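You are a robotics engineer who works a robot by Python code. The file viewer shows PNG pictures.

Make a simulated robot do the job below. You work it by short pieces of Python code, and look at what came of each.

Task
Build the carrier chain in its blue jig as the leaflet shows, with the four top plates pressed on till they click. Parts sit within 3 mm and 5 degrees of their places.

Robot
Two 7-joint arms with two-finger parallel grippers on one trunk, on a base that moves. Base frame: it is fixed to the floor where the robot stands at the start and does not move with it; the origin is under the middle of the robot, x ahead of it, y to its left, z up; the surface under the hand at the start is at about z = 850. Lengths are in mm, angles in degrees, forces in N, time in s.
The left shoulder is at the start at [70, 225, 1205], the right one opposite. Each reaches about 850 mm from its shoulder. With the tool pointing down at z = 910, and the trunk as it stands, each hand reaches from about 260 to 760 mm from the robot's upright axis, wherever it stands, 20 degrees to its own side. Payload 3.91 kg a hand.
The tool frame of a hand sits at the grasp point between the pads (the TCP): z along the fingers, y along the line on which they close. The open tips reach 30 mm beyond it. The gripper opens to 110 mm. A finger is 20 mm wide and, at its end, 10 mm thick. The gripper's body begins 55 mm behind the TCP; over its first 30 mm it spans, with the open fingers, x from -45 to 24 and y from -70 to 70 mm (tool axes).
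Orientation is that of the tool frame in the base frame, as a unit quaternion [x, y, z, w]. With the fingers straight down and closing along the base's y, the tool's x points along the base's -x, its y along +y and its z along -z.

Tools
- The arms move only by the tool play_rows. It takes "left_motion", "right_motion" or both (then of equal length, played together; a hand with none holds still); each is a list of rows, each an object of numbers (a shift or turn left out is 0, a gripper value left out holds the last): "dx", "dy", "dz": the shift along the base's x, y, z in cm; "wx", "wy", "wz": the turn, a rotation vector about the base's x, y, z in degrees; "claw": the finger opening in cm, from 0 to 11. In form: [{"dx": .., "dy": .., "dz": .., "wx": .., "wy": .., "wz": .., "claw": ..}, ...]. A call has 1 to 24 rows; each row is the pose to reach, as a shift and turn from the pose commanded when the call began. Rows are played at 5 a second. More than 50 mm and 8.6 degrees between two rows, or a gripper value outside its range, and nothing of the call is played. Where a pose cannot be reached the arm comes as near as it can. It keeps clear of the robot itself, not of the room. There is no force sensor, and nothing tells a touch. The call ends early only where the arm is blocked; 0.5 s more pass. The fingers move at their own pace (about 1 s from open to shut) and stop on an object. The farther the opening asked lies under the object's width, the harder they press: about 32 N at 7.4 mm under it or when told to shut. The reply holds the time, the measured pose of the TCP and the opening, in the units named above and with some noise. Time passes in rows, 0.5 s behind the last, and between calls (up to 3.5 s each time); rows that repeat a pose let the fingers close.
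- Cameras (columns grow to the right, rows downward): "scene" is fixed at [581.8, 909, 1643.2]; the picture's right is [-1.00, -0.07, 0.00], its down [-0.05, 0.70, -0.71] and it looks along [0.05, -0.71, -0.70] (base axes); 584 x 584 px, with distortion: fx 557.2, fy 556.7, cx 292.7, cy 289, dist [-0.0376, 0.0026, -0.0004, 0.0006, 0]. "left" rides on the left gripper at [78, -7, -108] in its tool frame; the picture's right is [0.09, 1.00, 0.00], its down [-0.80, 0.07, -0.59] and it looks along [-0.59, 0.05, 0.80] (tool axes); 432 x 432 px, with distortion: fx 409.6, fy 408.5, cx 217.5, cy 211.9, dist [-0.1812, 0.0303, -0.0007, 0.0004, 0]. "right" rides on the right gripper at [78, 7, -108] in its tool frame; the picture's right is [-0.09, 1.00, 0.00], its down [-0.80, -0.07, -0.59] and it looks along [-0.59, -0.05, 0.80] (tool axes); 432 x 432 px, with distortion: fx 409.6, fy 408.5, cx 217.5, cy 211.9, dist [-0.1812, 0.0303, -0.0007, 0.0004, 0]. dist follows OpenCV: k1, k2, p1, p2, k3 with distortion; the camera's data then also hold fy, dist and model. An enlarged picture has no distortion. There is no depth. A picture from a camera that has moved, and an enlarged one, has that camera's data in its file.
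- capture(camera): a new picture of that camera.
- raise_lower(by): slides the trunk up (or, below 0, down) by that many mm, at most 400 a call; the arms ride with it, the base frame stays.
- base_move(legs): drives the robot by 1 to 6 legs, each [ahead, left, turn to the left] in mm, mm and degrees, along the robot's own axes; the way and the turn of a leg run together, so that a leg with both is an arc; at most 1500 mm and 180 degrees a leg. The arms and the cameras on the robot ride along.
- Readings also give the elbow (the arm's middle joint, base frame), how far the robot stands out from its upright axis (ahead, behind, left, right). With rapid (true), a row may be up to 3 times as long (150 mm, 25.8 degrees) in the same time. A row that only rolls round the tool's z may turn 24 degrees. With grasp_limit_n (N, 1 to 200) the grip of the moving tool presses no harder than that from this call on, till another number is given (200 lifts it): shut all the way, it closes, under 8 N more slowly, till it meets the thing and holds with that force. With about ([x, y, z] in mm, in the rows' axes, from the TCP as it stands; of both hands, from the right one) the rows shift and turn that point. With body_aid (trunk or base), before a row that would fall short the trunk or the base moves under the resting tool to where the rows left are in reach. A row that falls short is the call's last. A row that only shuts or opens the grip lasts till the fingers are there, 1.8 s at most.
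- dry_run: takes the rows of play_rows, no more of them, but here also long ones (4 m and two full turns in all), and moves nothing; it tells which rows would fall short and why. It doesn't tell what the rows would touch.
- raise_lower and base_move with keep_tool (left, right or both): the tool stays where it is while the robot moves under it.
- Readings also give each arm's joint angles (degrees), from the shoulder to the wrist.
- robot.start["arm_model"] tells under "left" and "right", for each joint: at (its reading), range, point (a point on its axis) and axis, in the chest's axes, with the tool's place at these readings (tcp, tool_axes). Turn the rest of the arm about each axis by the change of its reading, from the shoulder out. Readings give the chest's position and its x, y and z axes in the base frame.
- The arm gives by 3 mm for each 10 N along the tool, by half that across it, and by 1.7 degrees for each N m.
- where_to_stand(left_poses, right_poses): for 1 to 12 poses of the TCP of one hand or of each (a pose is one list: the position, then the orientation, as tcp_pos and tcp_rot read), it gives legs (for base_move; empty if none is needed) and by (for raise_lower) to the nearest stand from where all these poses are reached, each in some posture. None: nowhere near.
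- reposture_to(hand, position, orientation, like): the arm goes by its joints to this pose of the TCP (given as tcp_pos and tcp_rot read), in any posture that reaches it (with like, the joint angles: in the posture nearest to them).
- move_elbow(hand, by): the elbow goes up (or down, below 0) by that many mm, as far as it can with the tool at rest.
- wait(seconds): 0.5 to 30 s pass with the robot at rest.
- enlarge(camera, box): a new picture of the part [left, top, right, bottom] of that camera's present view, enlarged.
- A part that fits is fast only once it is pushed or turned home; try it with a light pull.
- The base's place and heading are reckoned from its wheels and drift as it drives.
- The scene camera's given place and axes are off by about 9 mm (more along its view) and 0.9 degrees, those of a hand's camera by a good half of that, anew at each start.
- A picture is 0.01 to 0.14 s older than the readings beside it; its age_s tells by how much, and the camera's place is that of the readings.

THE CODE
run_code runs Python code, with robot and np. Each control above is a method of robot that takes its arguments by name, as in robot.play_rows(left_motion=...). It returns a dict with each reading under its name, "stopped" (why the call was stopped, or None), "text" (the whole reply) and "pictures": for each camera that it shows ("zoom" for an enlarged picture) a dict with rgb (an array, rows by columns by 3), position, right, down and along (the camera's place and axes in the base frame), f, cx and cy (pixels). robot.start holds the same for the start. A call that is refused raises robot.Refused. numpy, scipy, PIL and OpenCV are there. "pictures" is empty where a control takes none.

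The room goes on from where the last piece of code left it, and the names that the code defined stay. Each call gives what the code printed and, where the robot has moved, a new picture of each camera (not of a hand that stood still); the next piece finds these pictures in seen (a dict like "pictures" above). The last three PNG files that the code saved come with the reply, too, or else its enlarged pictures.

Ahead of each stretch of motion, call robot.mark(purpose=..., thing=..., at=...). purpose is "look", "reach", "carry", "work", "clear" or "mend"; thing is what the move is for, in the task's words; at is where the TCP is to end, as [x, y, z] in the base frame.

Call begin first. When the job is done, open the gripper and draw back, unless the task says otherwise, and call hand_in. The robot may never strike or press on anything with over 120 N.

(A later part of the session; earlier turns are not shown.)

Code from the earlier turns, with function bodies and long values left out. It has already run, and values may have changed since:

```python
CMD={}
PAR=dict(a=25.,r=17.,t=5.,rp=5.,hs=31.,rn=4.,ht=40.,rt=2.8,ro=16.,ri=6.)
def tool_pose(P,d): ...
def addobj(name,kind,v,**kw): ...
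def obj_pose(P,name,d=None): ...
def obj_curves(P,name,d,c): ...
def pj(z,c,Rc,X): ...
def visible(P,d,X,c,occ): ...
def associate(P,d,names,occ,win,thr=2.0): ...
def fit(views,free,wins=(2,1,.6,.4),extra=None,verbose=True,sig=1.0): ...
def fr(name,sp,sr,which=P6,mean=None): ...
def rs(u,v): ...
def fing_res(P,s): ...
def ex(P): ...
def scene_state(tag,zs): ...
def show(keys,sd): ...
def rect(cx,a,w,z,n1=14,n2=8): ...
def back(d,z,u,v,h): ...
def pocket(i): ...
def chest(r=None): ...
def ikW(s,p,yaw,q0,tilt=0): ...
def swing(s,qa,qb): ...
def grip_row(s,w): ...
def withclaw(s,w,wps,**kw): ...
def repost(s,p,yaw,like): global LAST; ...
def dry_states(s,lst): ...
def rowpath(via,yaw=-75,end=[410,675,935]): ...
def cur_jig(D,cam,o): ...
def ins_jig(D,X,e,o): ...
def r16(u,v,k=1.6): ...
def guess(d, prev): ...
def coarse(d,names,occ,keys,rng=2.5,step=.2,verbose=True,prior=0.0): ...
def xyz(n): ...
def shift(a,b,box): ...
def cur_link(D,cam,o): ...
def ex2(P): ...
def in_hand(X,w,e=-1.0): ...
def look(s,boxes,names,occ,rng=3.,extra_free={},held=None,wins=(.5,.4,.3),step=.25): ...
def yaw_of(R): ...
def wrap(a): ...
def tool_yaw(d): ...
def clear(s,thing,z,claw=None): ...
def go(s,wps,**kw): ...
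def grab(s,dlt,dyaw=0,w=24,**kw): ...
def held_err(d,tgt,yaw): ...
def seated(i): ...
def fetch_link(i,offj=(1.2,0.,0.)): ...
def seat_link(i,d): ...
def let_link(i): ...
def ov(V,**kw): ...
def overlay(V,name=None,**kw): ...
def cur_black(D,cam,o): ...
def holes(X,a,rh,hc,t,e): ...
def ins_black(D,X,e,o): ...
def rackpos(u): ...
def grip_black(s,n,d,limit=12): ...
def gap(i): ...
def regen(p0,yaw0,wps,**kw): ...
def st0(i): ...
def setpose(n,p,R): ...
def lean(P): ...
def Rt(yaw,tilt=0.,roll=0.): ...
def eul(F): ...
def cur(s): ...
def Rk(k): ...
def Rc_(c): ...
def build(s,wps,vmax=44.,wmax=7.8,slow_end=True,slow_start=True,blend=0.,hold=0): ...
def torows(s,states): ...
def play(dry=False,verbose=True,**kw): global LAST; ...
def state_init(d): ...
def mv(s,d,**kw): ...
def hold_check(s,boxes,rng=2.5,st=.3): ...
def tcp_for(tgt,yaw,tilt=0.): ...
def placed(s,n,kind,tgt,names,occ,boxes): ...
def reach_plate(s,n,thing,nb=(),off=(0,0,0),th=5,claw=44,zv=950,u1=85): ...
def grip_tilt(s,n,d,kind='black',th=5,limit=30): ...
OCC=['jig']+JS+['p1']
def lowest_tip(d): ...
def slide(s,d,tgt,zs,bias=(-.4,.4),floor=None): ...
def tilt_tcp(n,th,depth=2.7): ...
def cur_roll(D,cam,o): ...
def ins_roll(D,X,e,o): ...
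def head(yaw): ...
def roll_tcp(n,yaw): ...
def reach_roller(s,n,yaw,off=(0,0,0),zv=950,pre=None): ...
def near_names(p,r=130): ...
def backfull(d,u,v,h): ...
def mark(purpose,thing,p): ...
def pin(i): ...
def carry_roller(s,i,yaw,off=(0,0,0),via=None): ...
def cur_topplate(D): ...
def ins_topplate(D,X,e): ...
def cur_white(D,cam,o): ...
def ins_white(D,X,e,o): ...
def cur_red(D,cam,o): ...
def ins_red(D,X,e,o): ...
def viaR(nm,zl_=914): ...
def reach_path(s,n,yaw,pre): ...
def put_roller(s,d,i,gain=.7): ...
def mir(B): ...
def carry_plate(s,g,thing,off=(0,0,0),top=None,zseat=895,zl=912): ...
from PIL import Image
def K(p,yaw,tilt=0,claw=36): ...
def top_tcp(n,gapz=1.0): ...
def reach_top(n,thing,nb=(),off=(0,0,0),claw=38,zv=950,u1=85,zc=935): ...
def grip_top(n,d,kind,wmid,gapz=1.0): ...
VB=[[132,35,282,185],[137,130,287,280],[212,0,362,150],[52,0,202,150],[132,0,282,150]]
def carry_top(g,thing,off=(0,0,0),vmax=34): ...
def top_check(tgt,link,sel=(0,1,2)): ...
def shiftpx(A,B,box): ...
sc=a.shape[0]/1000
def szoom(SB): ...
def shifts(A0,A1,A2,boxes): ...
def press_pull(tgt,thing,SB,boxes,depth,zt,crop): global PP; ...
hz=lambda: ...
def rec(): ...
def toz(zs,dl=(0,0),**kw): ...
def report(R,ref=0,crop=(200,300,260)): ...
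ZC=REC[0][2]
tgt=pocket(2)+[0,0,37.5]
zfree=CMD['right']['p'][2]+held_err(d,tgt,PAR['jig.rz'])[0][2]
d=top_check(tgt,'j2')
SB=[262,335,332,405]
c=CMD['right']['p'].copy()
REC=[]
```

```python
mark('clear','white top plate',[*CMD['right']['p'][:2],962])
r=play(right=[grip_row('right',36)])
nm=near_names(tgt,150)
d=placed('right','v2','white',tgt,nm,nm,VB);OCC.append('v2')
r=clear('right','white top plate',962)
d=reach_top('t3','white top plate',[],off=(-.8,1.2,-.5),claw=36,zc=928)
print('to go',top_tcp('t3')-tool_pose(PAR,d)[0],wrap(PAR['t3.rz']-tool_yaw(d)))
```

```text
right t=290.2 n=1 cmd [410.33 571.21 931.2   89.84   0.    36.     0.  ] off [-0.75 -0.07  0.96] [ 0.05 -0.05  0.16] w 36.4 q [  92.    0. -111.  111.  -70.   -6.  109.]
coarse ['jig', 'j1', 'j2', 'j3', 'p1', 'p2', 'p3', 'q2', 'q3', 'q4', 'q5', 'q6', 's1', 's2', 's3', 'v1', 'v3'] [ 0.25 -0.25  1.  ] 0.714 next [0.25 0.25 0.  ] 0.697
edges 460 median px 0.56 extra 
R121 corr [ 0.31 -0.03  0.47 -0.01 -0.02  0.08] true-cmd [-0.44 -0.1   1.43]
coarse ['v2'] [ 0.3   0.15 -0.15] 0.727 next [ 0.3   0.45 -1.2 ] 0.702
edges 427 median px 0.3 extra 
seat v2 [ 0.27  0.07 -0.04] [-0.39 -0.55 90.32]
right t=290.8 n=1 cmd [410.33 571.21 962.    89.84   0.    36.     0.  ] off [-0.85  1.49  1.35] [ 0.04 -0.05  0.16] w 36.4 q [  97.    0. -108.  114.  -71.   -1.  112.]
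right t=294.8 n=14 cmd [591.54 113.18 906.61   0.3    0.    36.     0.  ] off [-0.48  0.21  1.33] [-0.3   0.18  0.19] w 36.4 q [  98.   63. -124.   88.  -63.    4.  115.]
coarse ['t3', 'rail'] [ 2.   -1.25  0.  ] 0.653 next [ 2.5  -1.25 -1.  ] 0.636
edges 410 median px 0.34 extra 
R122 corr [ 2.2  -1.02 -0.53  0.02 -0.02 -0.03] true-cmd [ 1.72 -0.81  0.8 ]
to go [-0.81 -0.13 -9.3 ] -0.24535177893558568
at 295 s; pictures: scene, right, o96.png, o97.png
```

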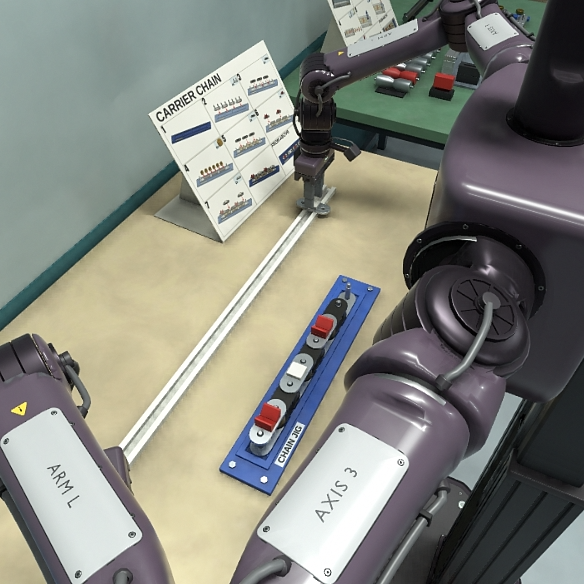

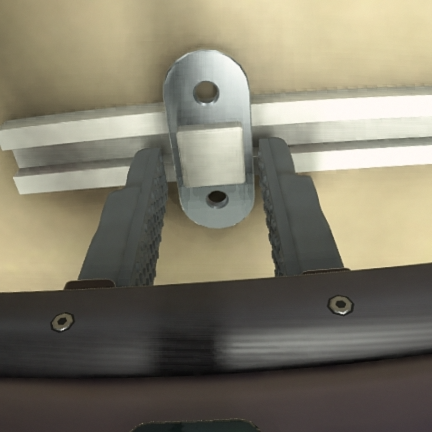

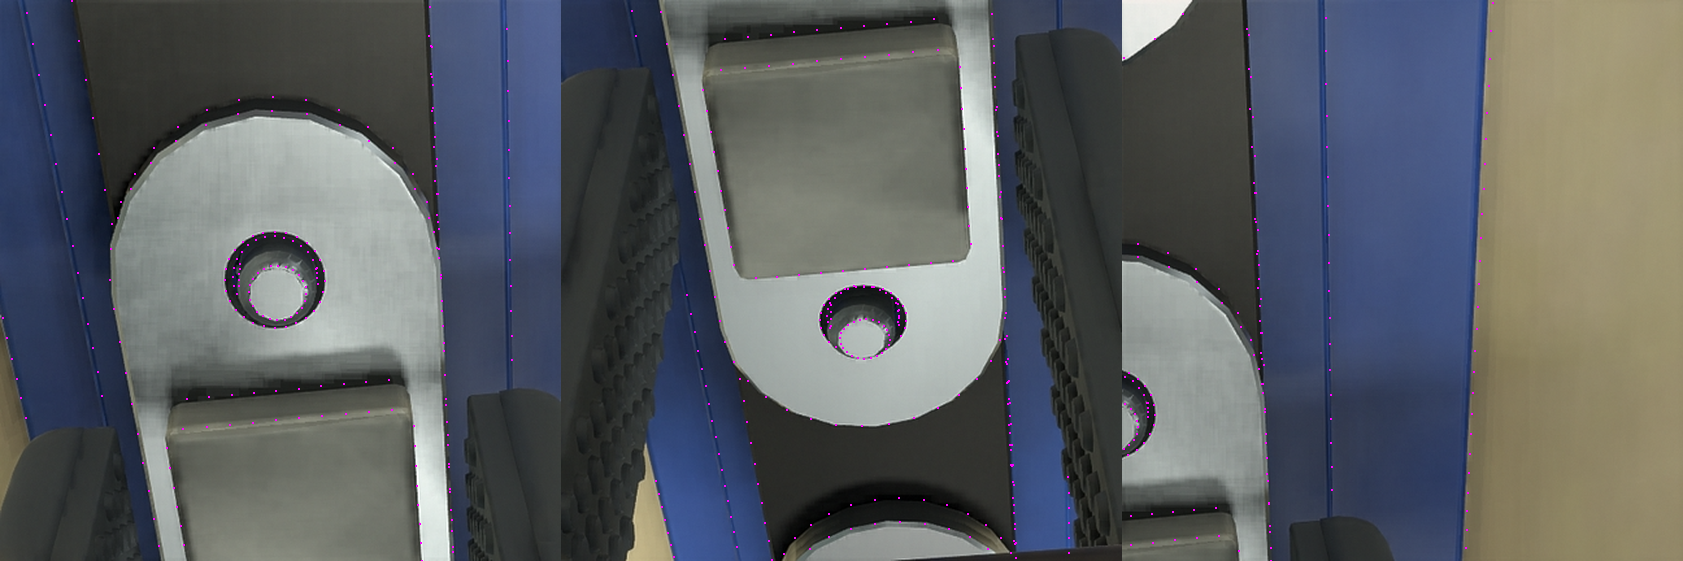

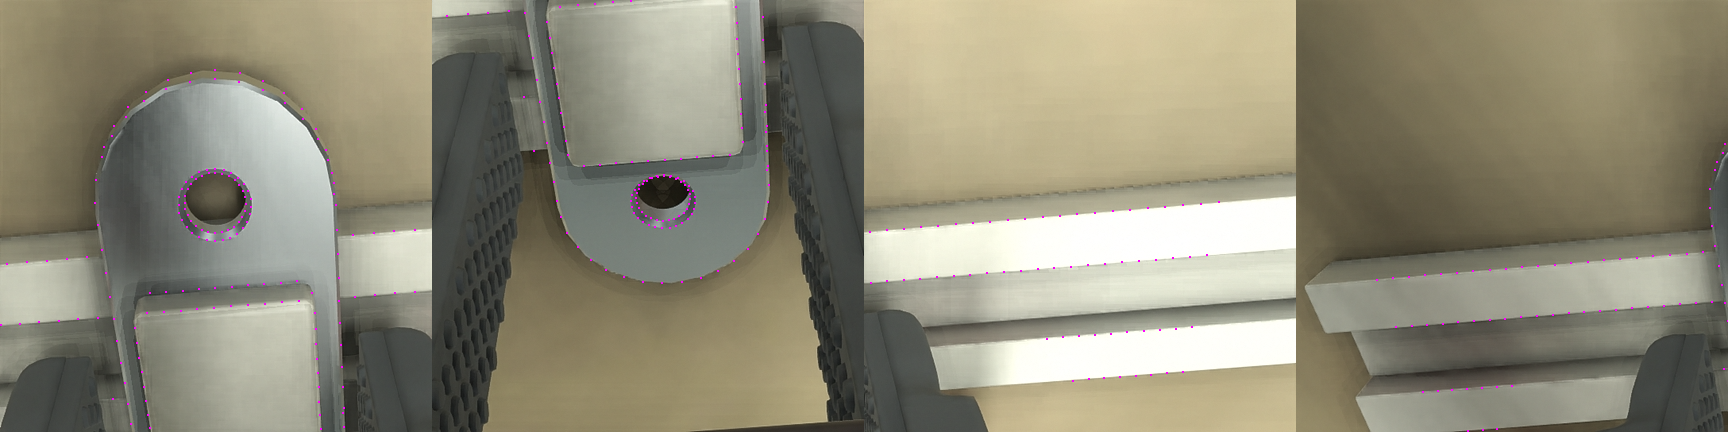

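```python
d=grip_top('t3',d,'white',31,gapz=-.2)
```

```text
grasp step [ -0.81  -0.13 -10.5 ] -0.24535177893558568
right t=296.2 n=4 cmd [590.85 113.07 896.11   0.06   0.    12.     0.  ] off [-0.93  0.71  2.26] [-0.12  0.09 -0.08] w 25.2 q [  96.   63. -124.   88.  -62.    4.  115.]
coarse ['h'] [ 0.7 -0.1 -0.3] 0.673 next [ 1.1 -0.1 -1.3] 0.633
edges 212 median px 0.46 extra 
held [  0.65  -0.06 -31.    -0.04   0.06   0.01]
at 296 s; pictures: scene, right, o98.png
```

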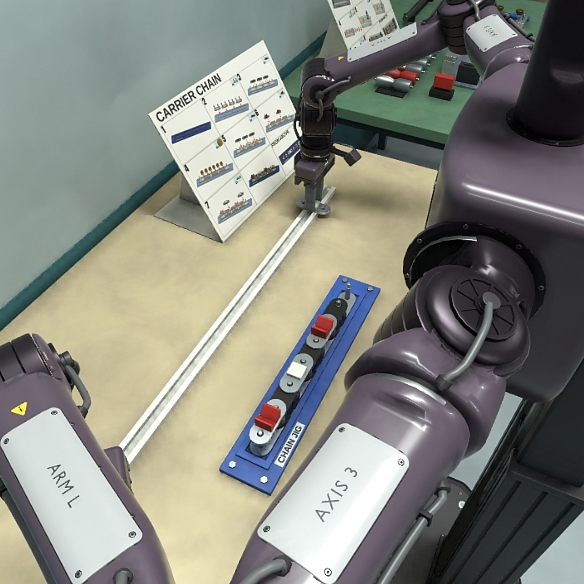

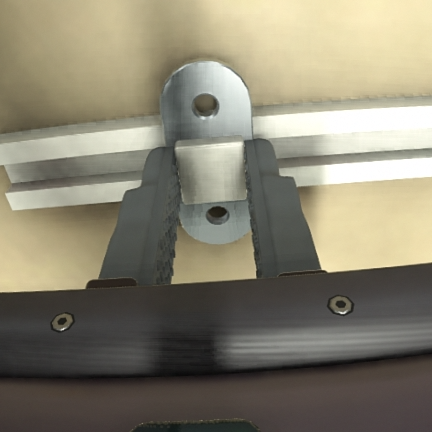

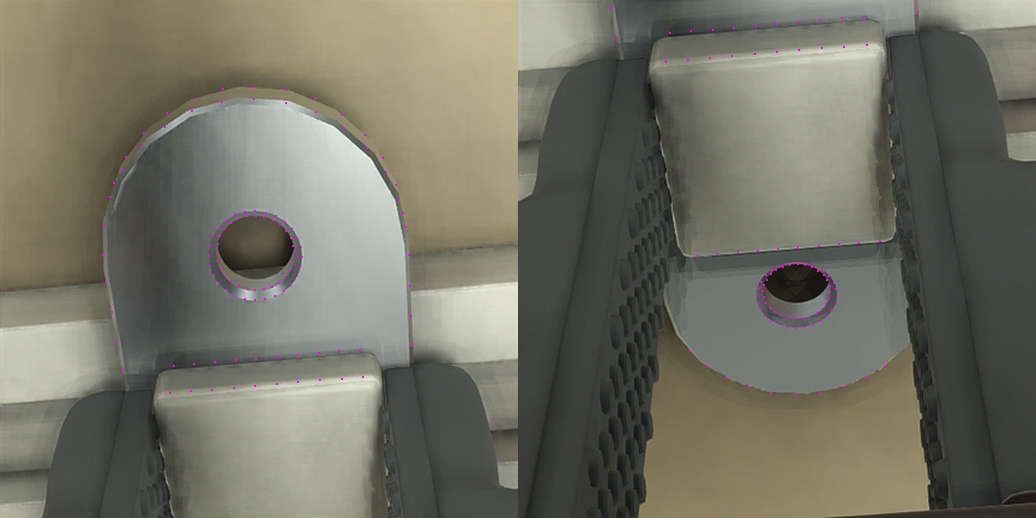

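```python
d=carry_top(pocket(4),'white top plate',off=(1.0,-.6,-1.2))
```

```text
right t=300.4 n=15 cmd [411.33 370.78 943.51  90.15   0.    12.     0.  ] off [-2.38  0.91  0.97] [-0.07  0.02 -0.09] w 25.2 q [  99.   42. -121.  136.  -68.  -13.   89.]
coarse ['h'] [-0. -0. -0.] 0.707 next [ 0.45 -0.   -0.9 ] 0.673
coarse ['jig', 'j3', 'j4', 'p3', 'q5', 'q6', 'q7', 's3', 'v3'] [-0.25 -1.    1.5 ] 0.685 next [ 0.   -0.75  0.5 ] 0.675
edges 866 median px 0.43 extra 
R124 corr [-0.21 -1.04  1.7  -0.02  0.03 -0.07] true-cmd [-2.59 -0.13  2.66] held [  0.6   -0.06 -30.93  -0.08   0.19   0.01]
(array([  1.62,   0.83, -51.33]), np.float64(0.15853439512932255)) tilt [-0.28 -0.03 -0.15]
at 300 s; pictures: scene, right, o99.png
```

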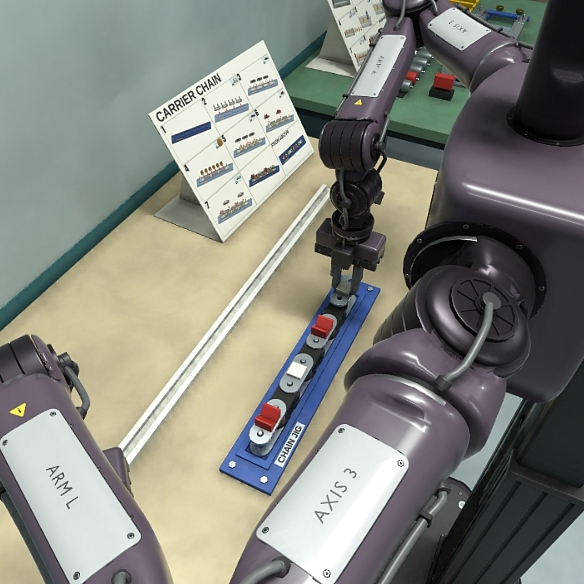

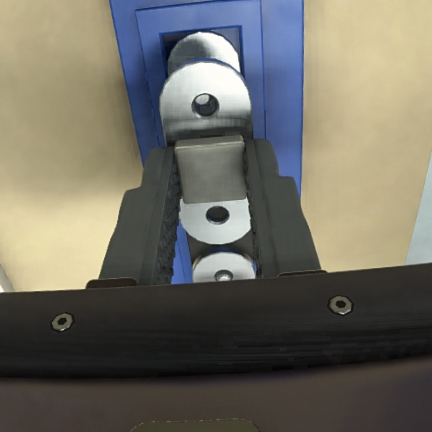

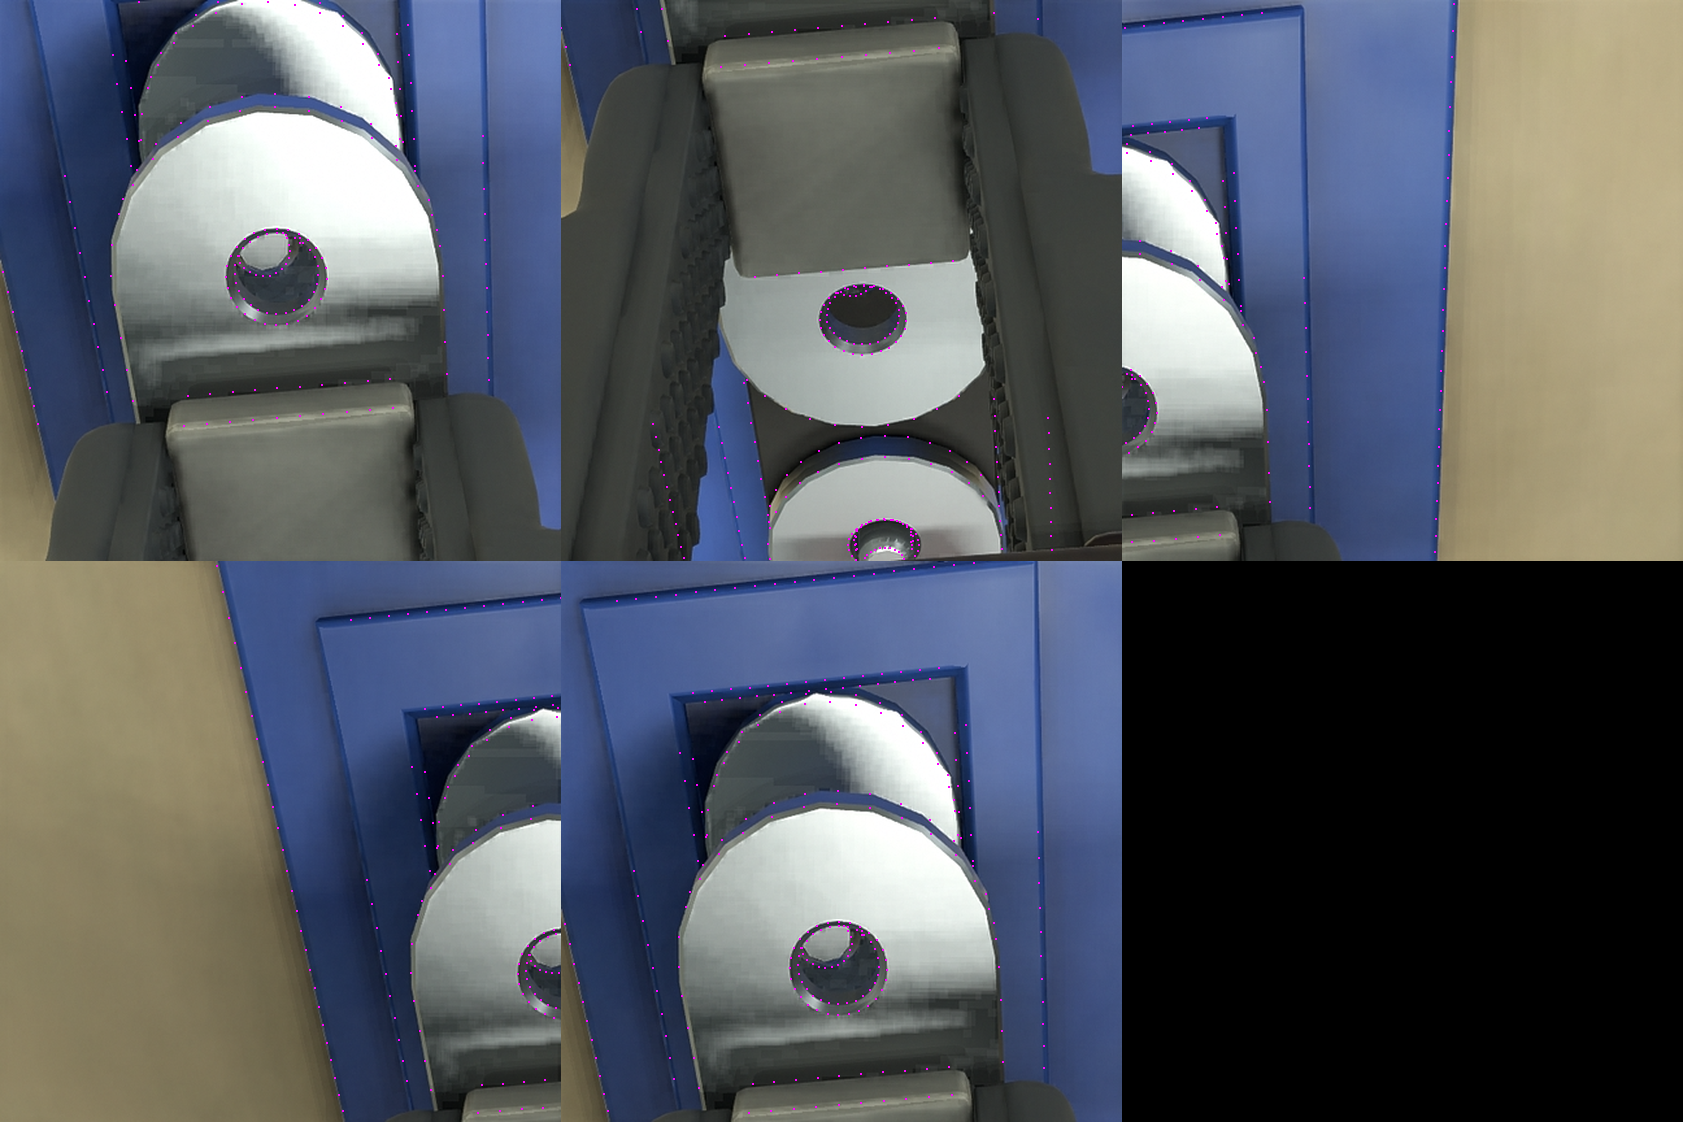

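```python
tgt=pocket(4)+[0,0,37.5]
zfree=CMD['right']['p'][2]+held_err(d,tgt,PAR['jig.rz'])[0][2];print('cmd z for seat',zfree)
r=slide('right',d,tgt+[0,0,.7],(-1.5,-3.5,-6.5,-9.5),bias=(-.5,-.4))
d=top_check(tgt,'j4')
SB=[308,260,378,330]
Image.fromarray(szoom(SB)).resize((1000,1000),Image.LANCZOS).save('za.png')
```

```text
cmd z for seat 929.6717690572362
slide [1.12 0.43 0.  ] -12.934591113044963
right t=301.9 n=5 cmd [412.45 371.22 930.57  90.31   0.    12.     0.  ] off [-2.08  0.46  1.43] [-0.01  0.21 -0.09] w 25.2 q [  97.   42. -122.  134.  -66.  -15.   87.]
coarse ['h'] [-0.   -0.   -0.15] 0.709 next [ 0.45 -0.   -1.05] 0.674
coarse ['jig', 'j3', 'j4', 'p3', 'q5', 'q6', 'q7', 's3', 'v3'] [ 0.25 -0.75  1.25] 0.678 next [ 0.25 -1.5   2.  ] 0.662
edges 794 median px 0.45 extra 
R125 corr [ 0.13 -0.8   1.64 -0.04 -0.05 -0.03] true-cmd [-1.95 -0.33  3.08] held [  0.58  -0.05 -30.95  -0.12   0.27   0.01]
err (array([-0.07,  0.6 , -1.3 ]), np.float64(-0.04216259363514041)) tilt [-0.33  0.04  0.05]
at 302 s; pictures: scene, right, o100.png, za.png
```

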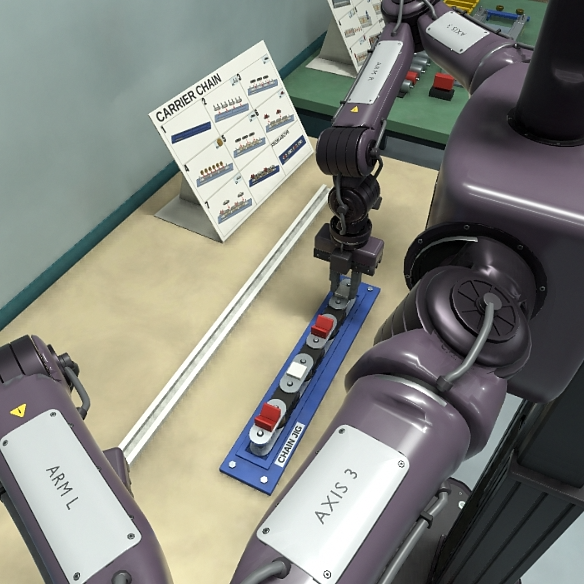

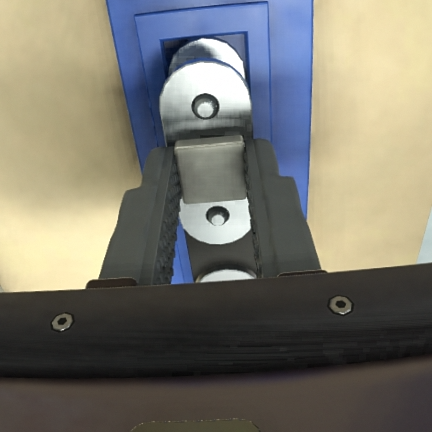

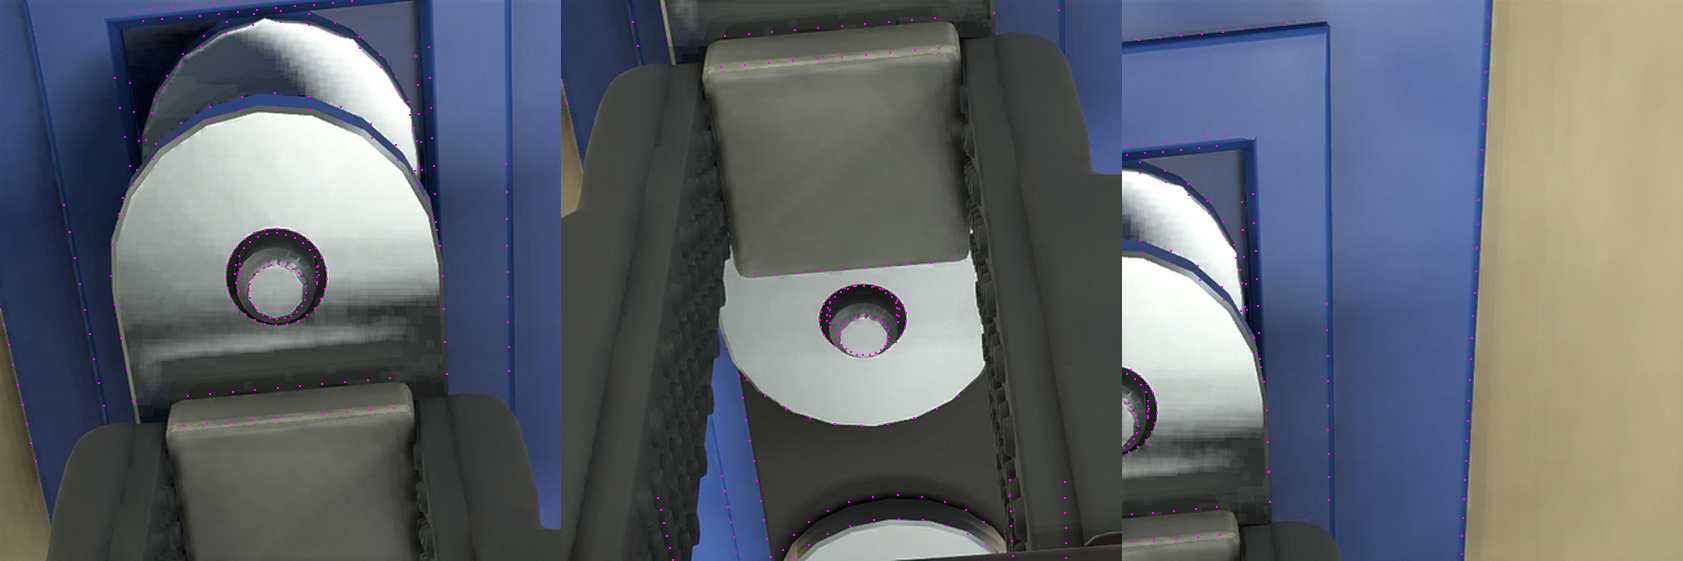

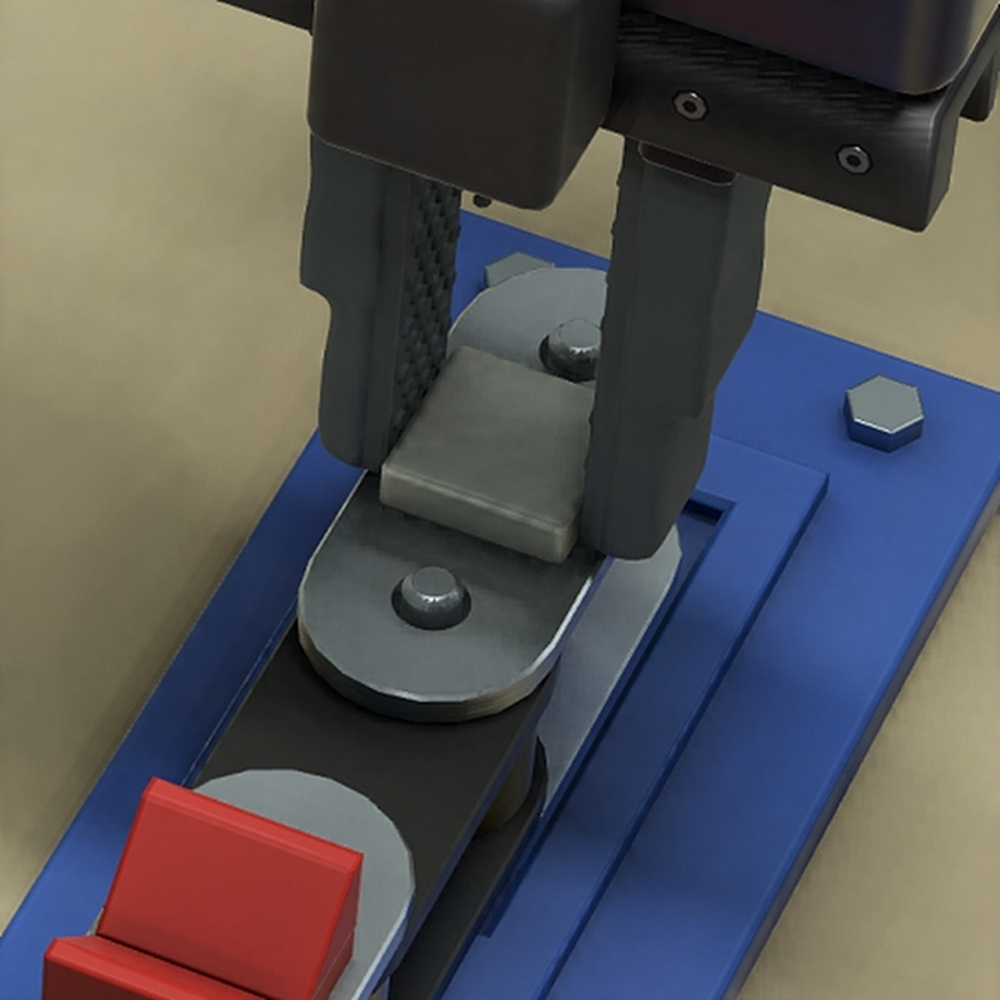

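```python
c=CMD['right']['p'].copy();REC=[];rec()
BX=dict(plate=(295,610,560,735),pin=(405,562,462,615),link=(560,570,690,760),hand=(660,80,900,190))
mark('work','white top plate',[c[0],c[1],tgt[2]+30])
toz((927.5,923.5,919,919));rec()
toz((925,929.5,931.7,931.7));rec()
report(REC,ref=1,crop=(160,220,260))
for z,A,Z in REC:print('hand',shiftpx(REC[1][1],A,[int(v*sc) for v in BX['hand']]))
```

```text
right t=302.8 n=4 cmd [412.45 371.22 919.    90.31   0.    12.     0.  ] off [-1.74 -0.17 12.75] [-0.13  0.01 -0.09] w 25.3 q [  96.   42. -123.  133.  -65.  -15.   87.]
right t=303.7 n=4 cmd [412.45 371.22 931.7   90.31   0.    12.     0.  ] off [-1.3   0.64  0.2 ] [-0.16  0.16 -0.14] w 25.2 q [  96.   42. -122.  134.  -66.  -15.   87.]
930.5717690572363 (array([-0.25, -0.79]), 0.998) (array([-0.04, -0.7 ]), 0.986) (array([ 0.87, -2.3 ]), 0.991) hand pin (array([ 1.54, -5.96]), 0.993)
919.0 (array([-0.03, -0.  ]), 1.0) (array([-0.01, -0.01]), 0.999) (array([-0.13,  0.25]), 0.999) hand pin (array([ 0.07, -0.03]), 1.0)
931.7 (array([-0.98, -0.74]), 0.998) (array([-1.04, -0.76]), 0.991) (array([-0.34, -0.93]), 0.985) hand pin (array([ 0.54, -0.07]), 0.998)
hand (array([-0.55, -7.16]), 0.964)
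hand (array([0.  , 0.01]), 0.999)
hand (array([-2.64, -1.54]), 0.945)
at 304 s; pictures: scene, za.png, zb.png
```

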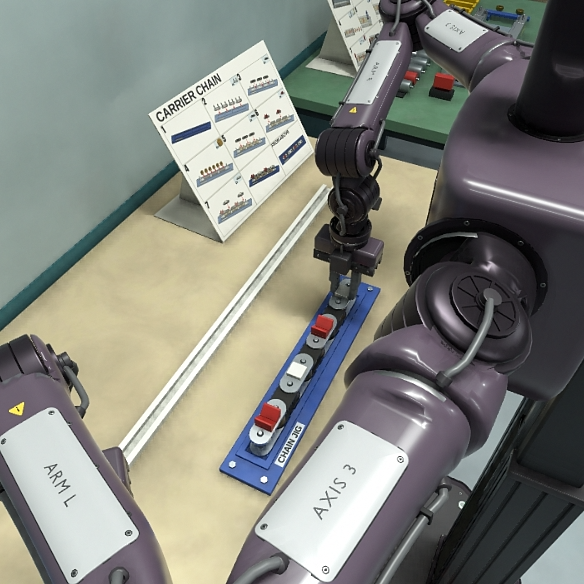

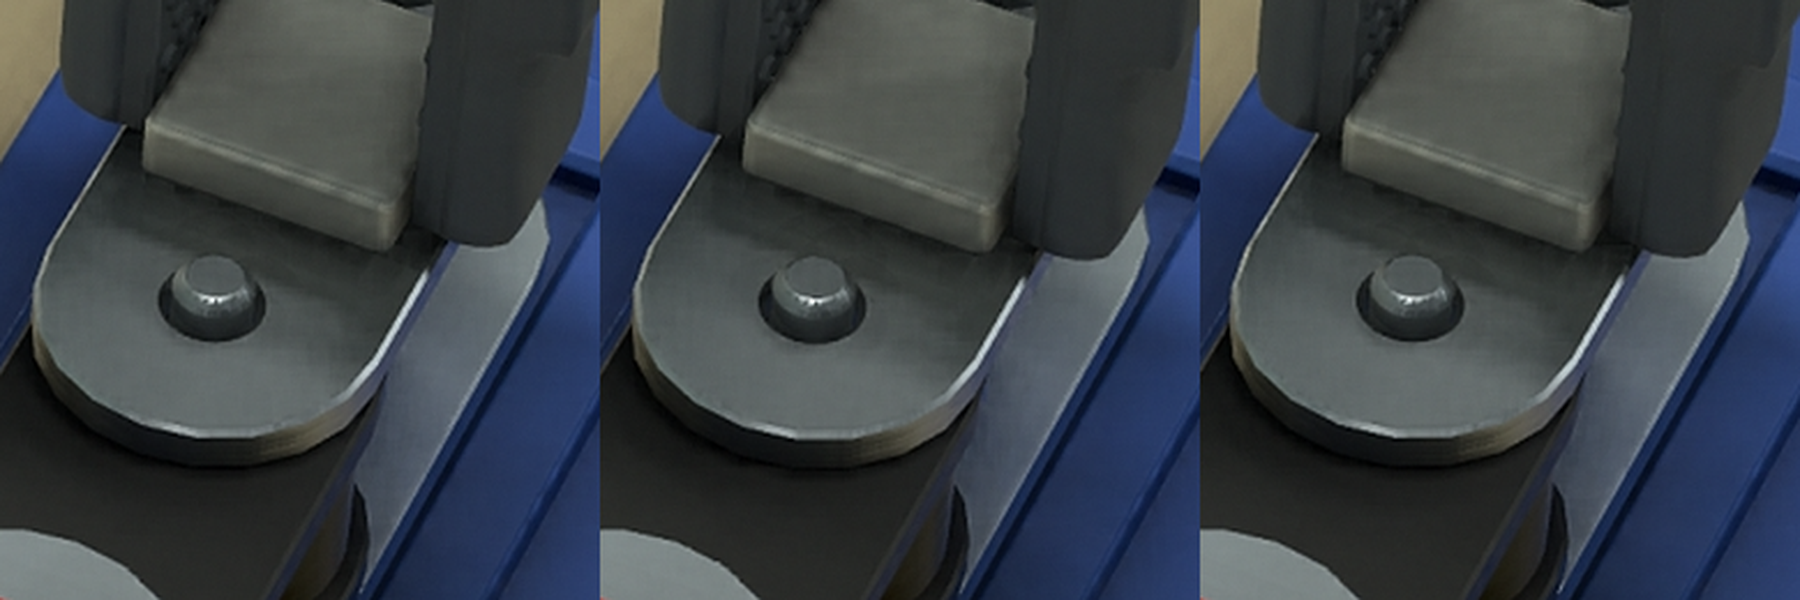

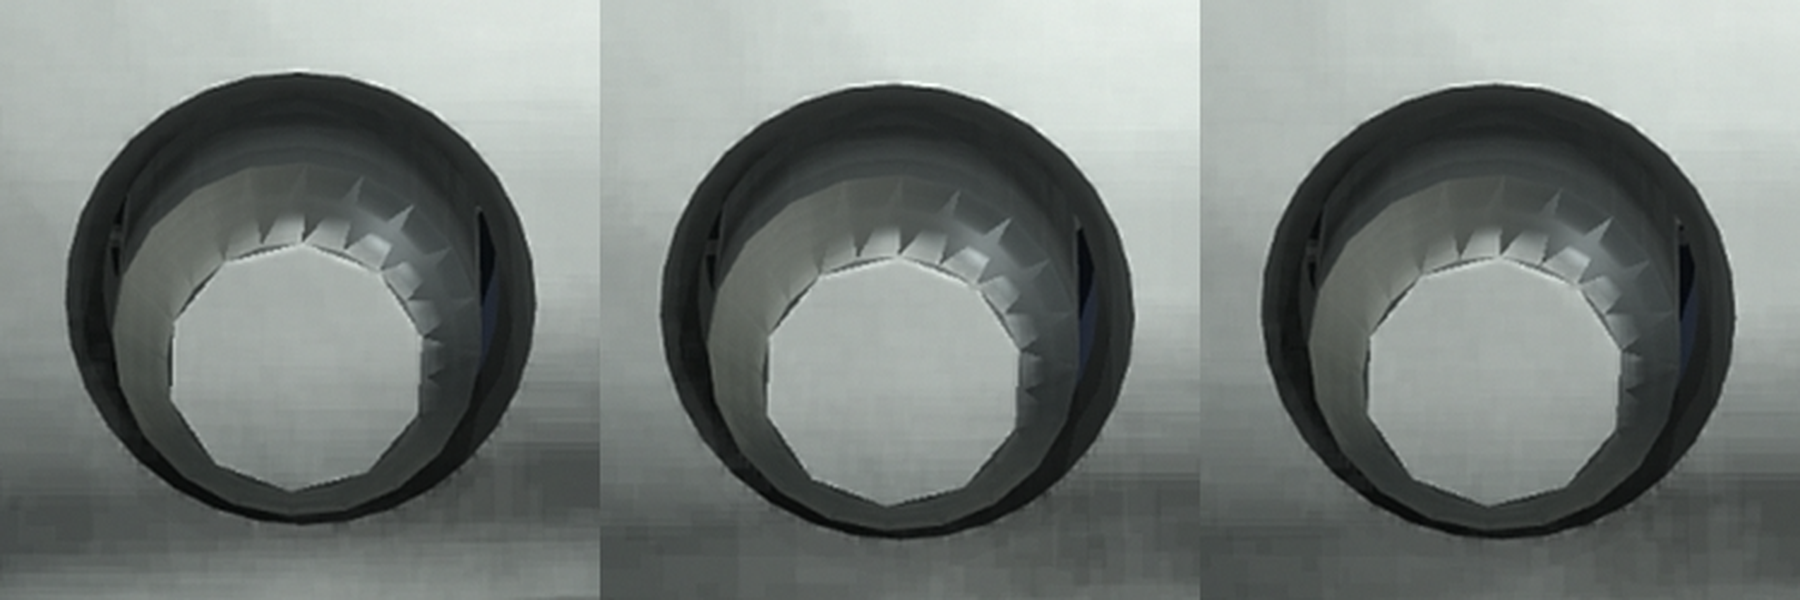

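```python
toz((932.4,932.8,932.8));rec()
report(REC[1:],ref=0,crop=(160,220,260))
print('hand',shiftpx(REC[1][1],REC[-1][1],[int(v*sc) for v in BX['hand']]))
```

```text
right t=304.4 n=3 cmd [412.45 371.22 932.8   90.31   0.    12.     0.  ] off [-1.61  0.47 -0.52] [-0.29  0.04 -0.18] w 25.2 q [  96.   41. -122.  134.  -66.  -15.   88.]
919.0 (array([-0.03, -0.  ]), 1.0) (array([-0.01, -0.01]), 0.999) (array([-0.13,  0.25]), 0.999) hand pin (array([ 0.07, -0.03]), 1.0)
931.7 (array([-0.98, -0.74]), 0.998) (array([-1.04, -0.76]), 0.991) (array([-0.34, -0.93]), 0.985) hand pin (array([ 0.54, -0.07]), 0.998)
932.8 (array([-0.79, -2.99]), 0.996) (array([-0.59, -2.99]), 0.989) (array([-0.08, -3.36]), 0.981) hand pin (array([0.52, 0.3 ]), 0.996)
hand (array([-2.39, -3.35]), 0.943)
at 304 s; pictures: scene, za.png, zb.png
```

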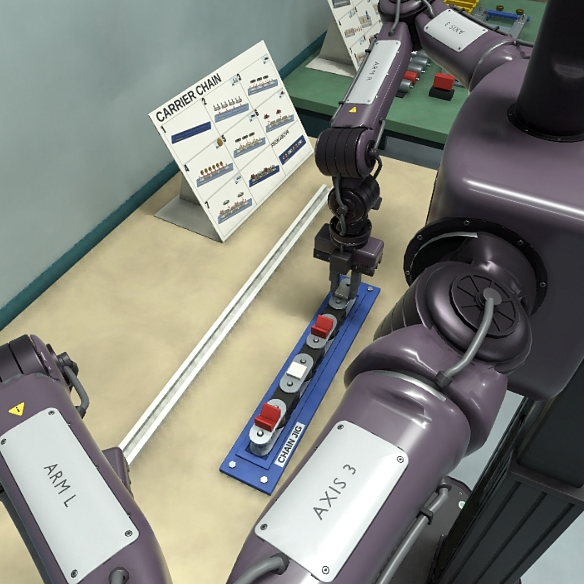

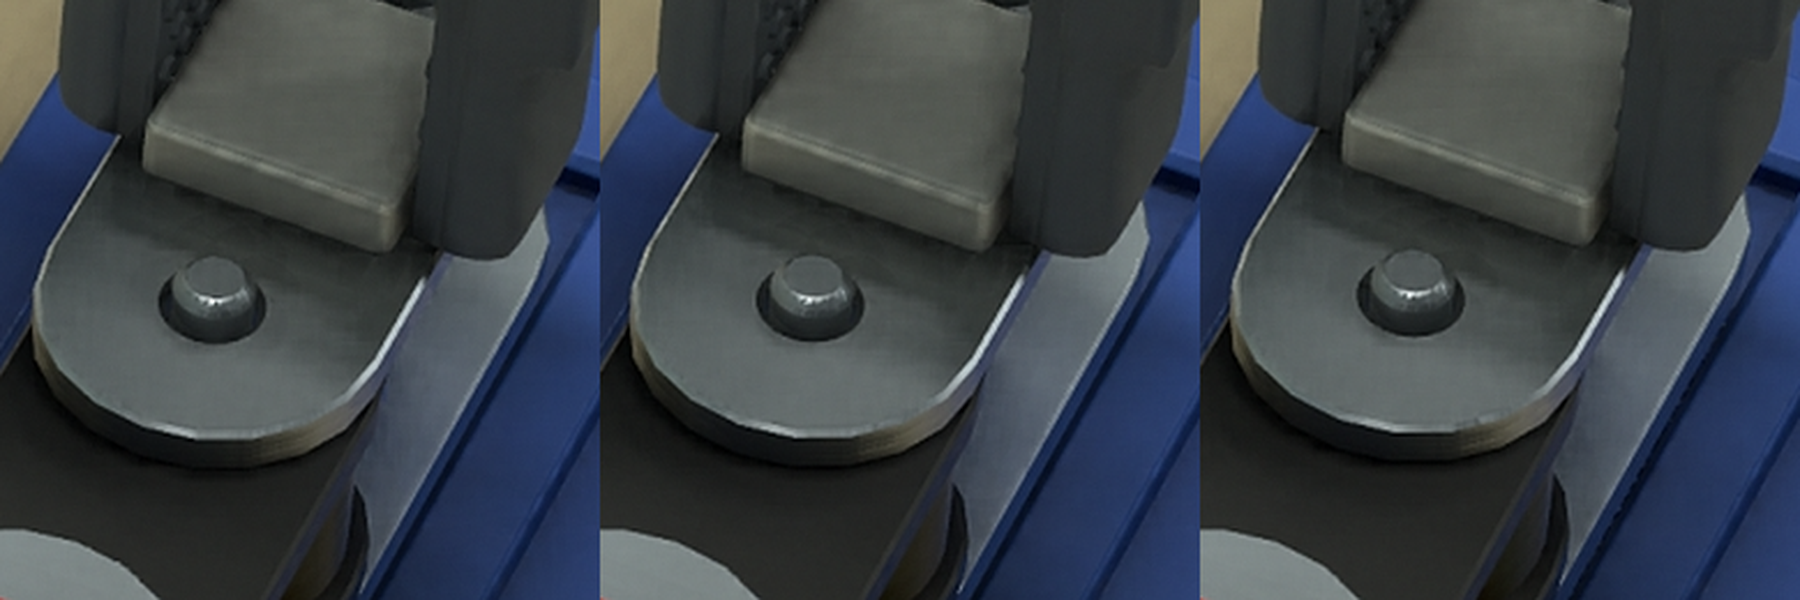

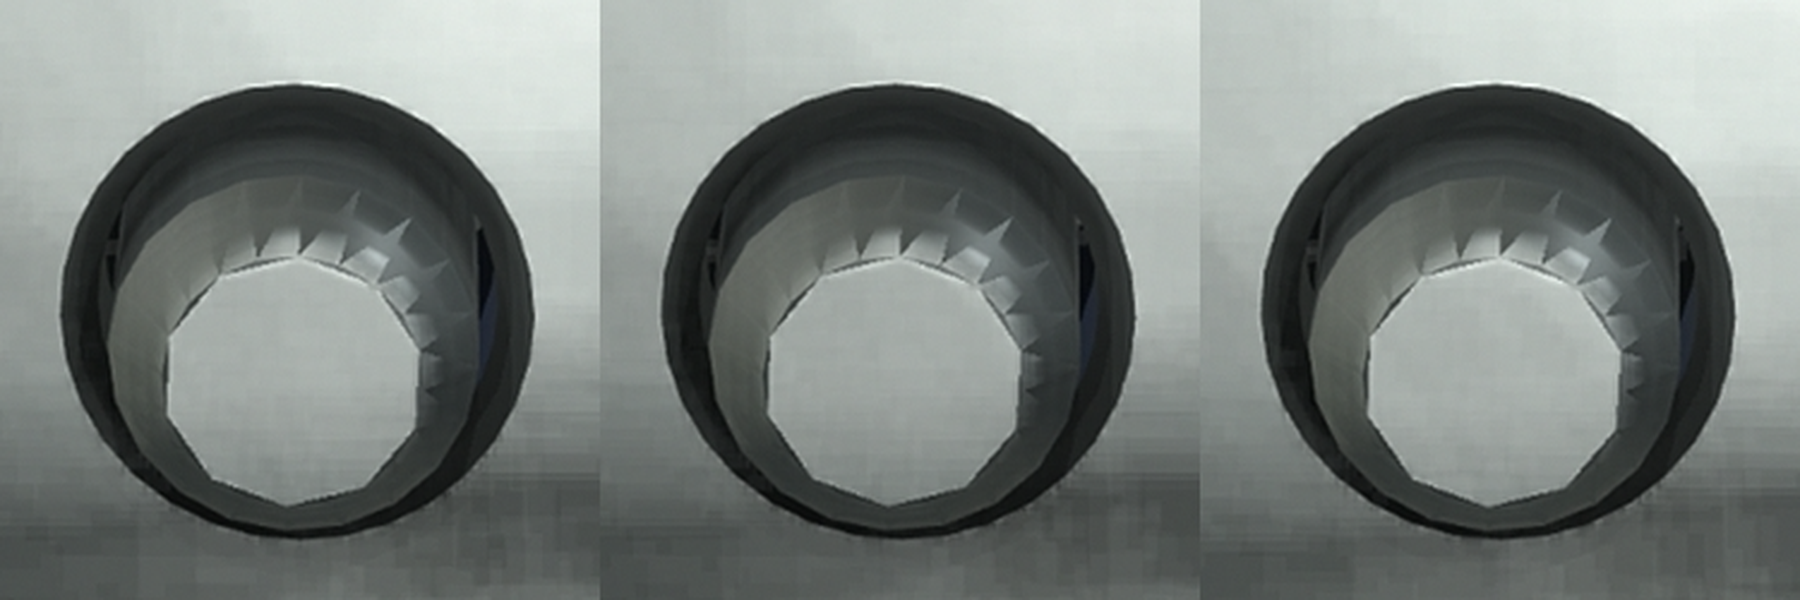

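```python
toz((931,930,930))
END=[450,230,1030]
mark('clear','white top plate',END)
r=play(right=[grip_row('right',44)])
nm=near_names(tgt,150)
d=placed('right','v4','white',tgt,nm,nm,VB);OCC.append('v4')
c=CMD['right']['p']
r=go('right',[dict(p=[c[0]+2,c[1]-2,972],blend=15),dict(p=END,yaw=70,claw=60)])
Image.fromarray(szoom([205,270,435,500])).resize((1400,1400),Image.LANCZOS).save('za.png')
```

```text
right t=305.1 n=3 cmd [412.45 371.22 930.    90.31   0.    12.     0.  ] off [-1.48  0.53  1.41] [-0.03 -0.03 -0.23] w 25.2 q [  96.   42. -122.  134.  -66.  -16.   87.]
right t=306.1 n=1 cmd [412.45 371.22 930.    90.31   0.    44.     0.  ] off [-1.49  0.82  0.39] [-0.1   0.15  0.29] w 44.2 q [  96.   42. -122.  134.  -66.  -16.   87.]
coarse ['jig', 'j3', 'j4', 'p3', 'q5', 'q6', 'q7', 's3', 'v3'] [ 0.  -0.5  1.5] 0.692 next [0.   0.25 0.75] 0.68
edges 533 median px 0.53 extra 
R126 corr [-0.05 -0.67  1.94 -0.03 -0.01 -0.04] true-cmd [-1.53  0.15  2.33]
coarse ['v4'] [-0.  -0.9  1.2] 0.713 next [-0.   -0.45  0.3 ] 0.691
edges 427 median px 0.28 extra 
seat v4 [-0.08 -1.15  1.69] [-0.6  -0.45 90.32]
right t=307.9 n=6 cmd [ 450.  230. 1030.   70.    0.   60.    0.] off [-0.77 -0.13  1.64] [0.14 0.13 0.17] w 59.1 q [ 122.   77. -124.  135.  -84.    3.   76.]
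at 308 s; pictures: scene, right, o101.png, za.png
```

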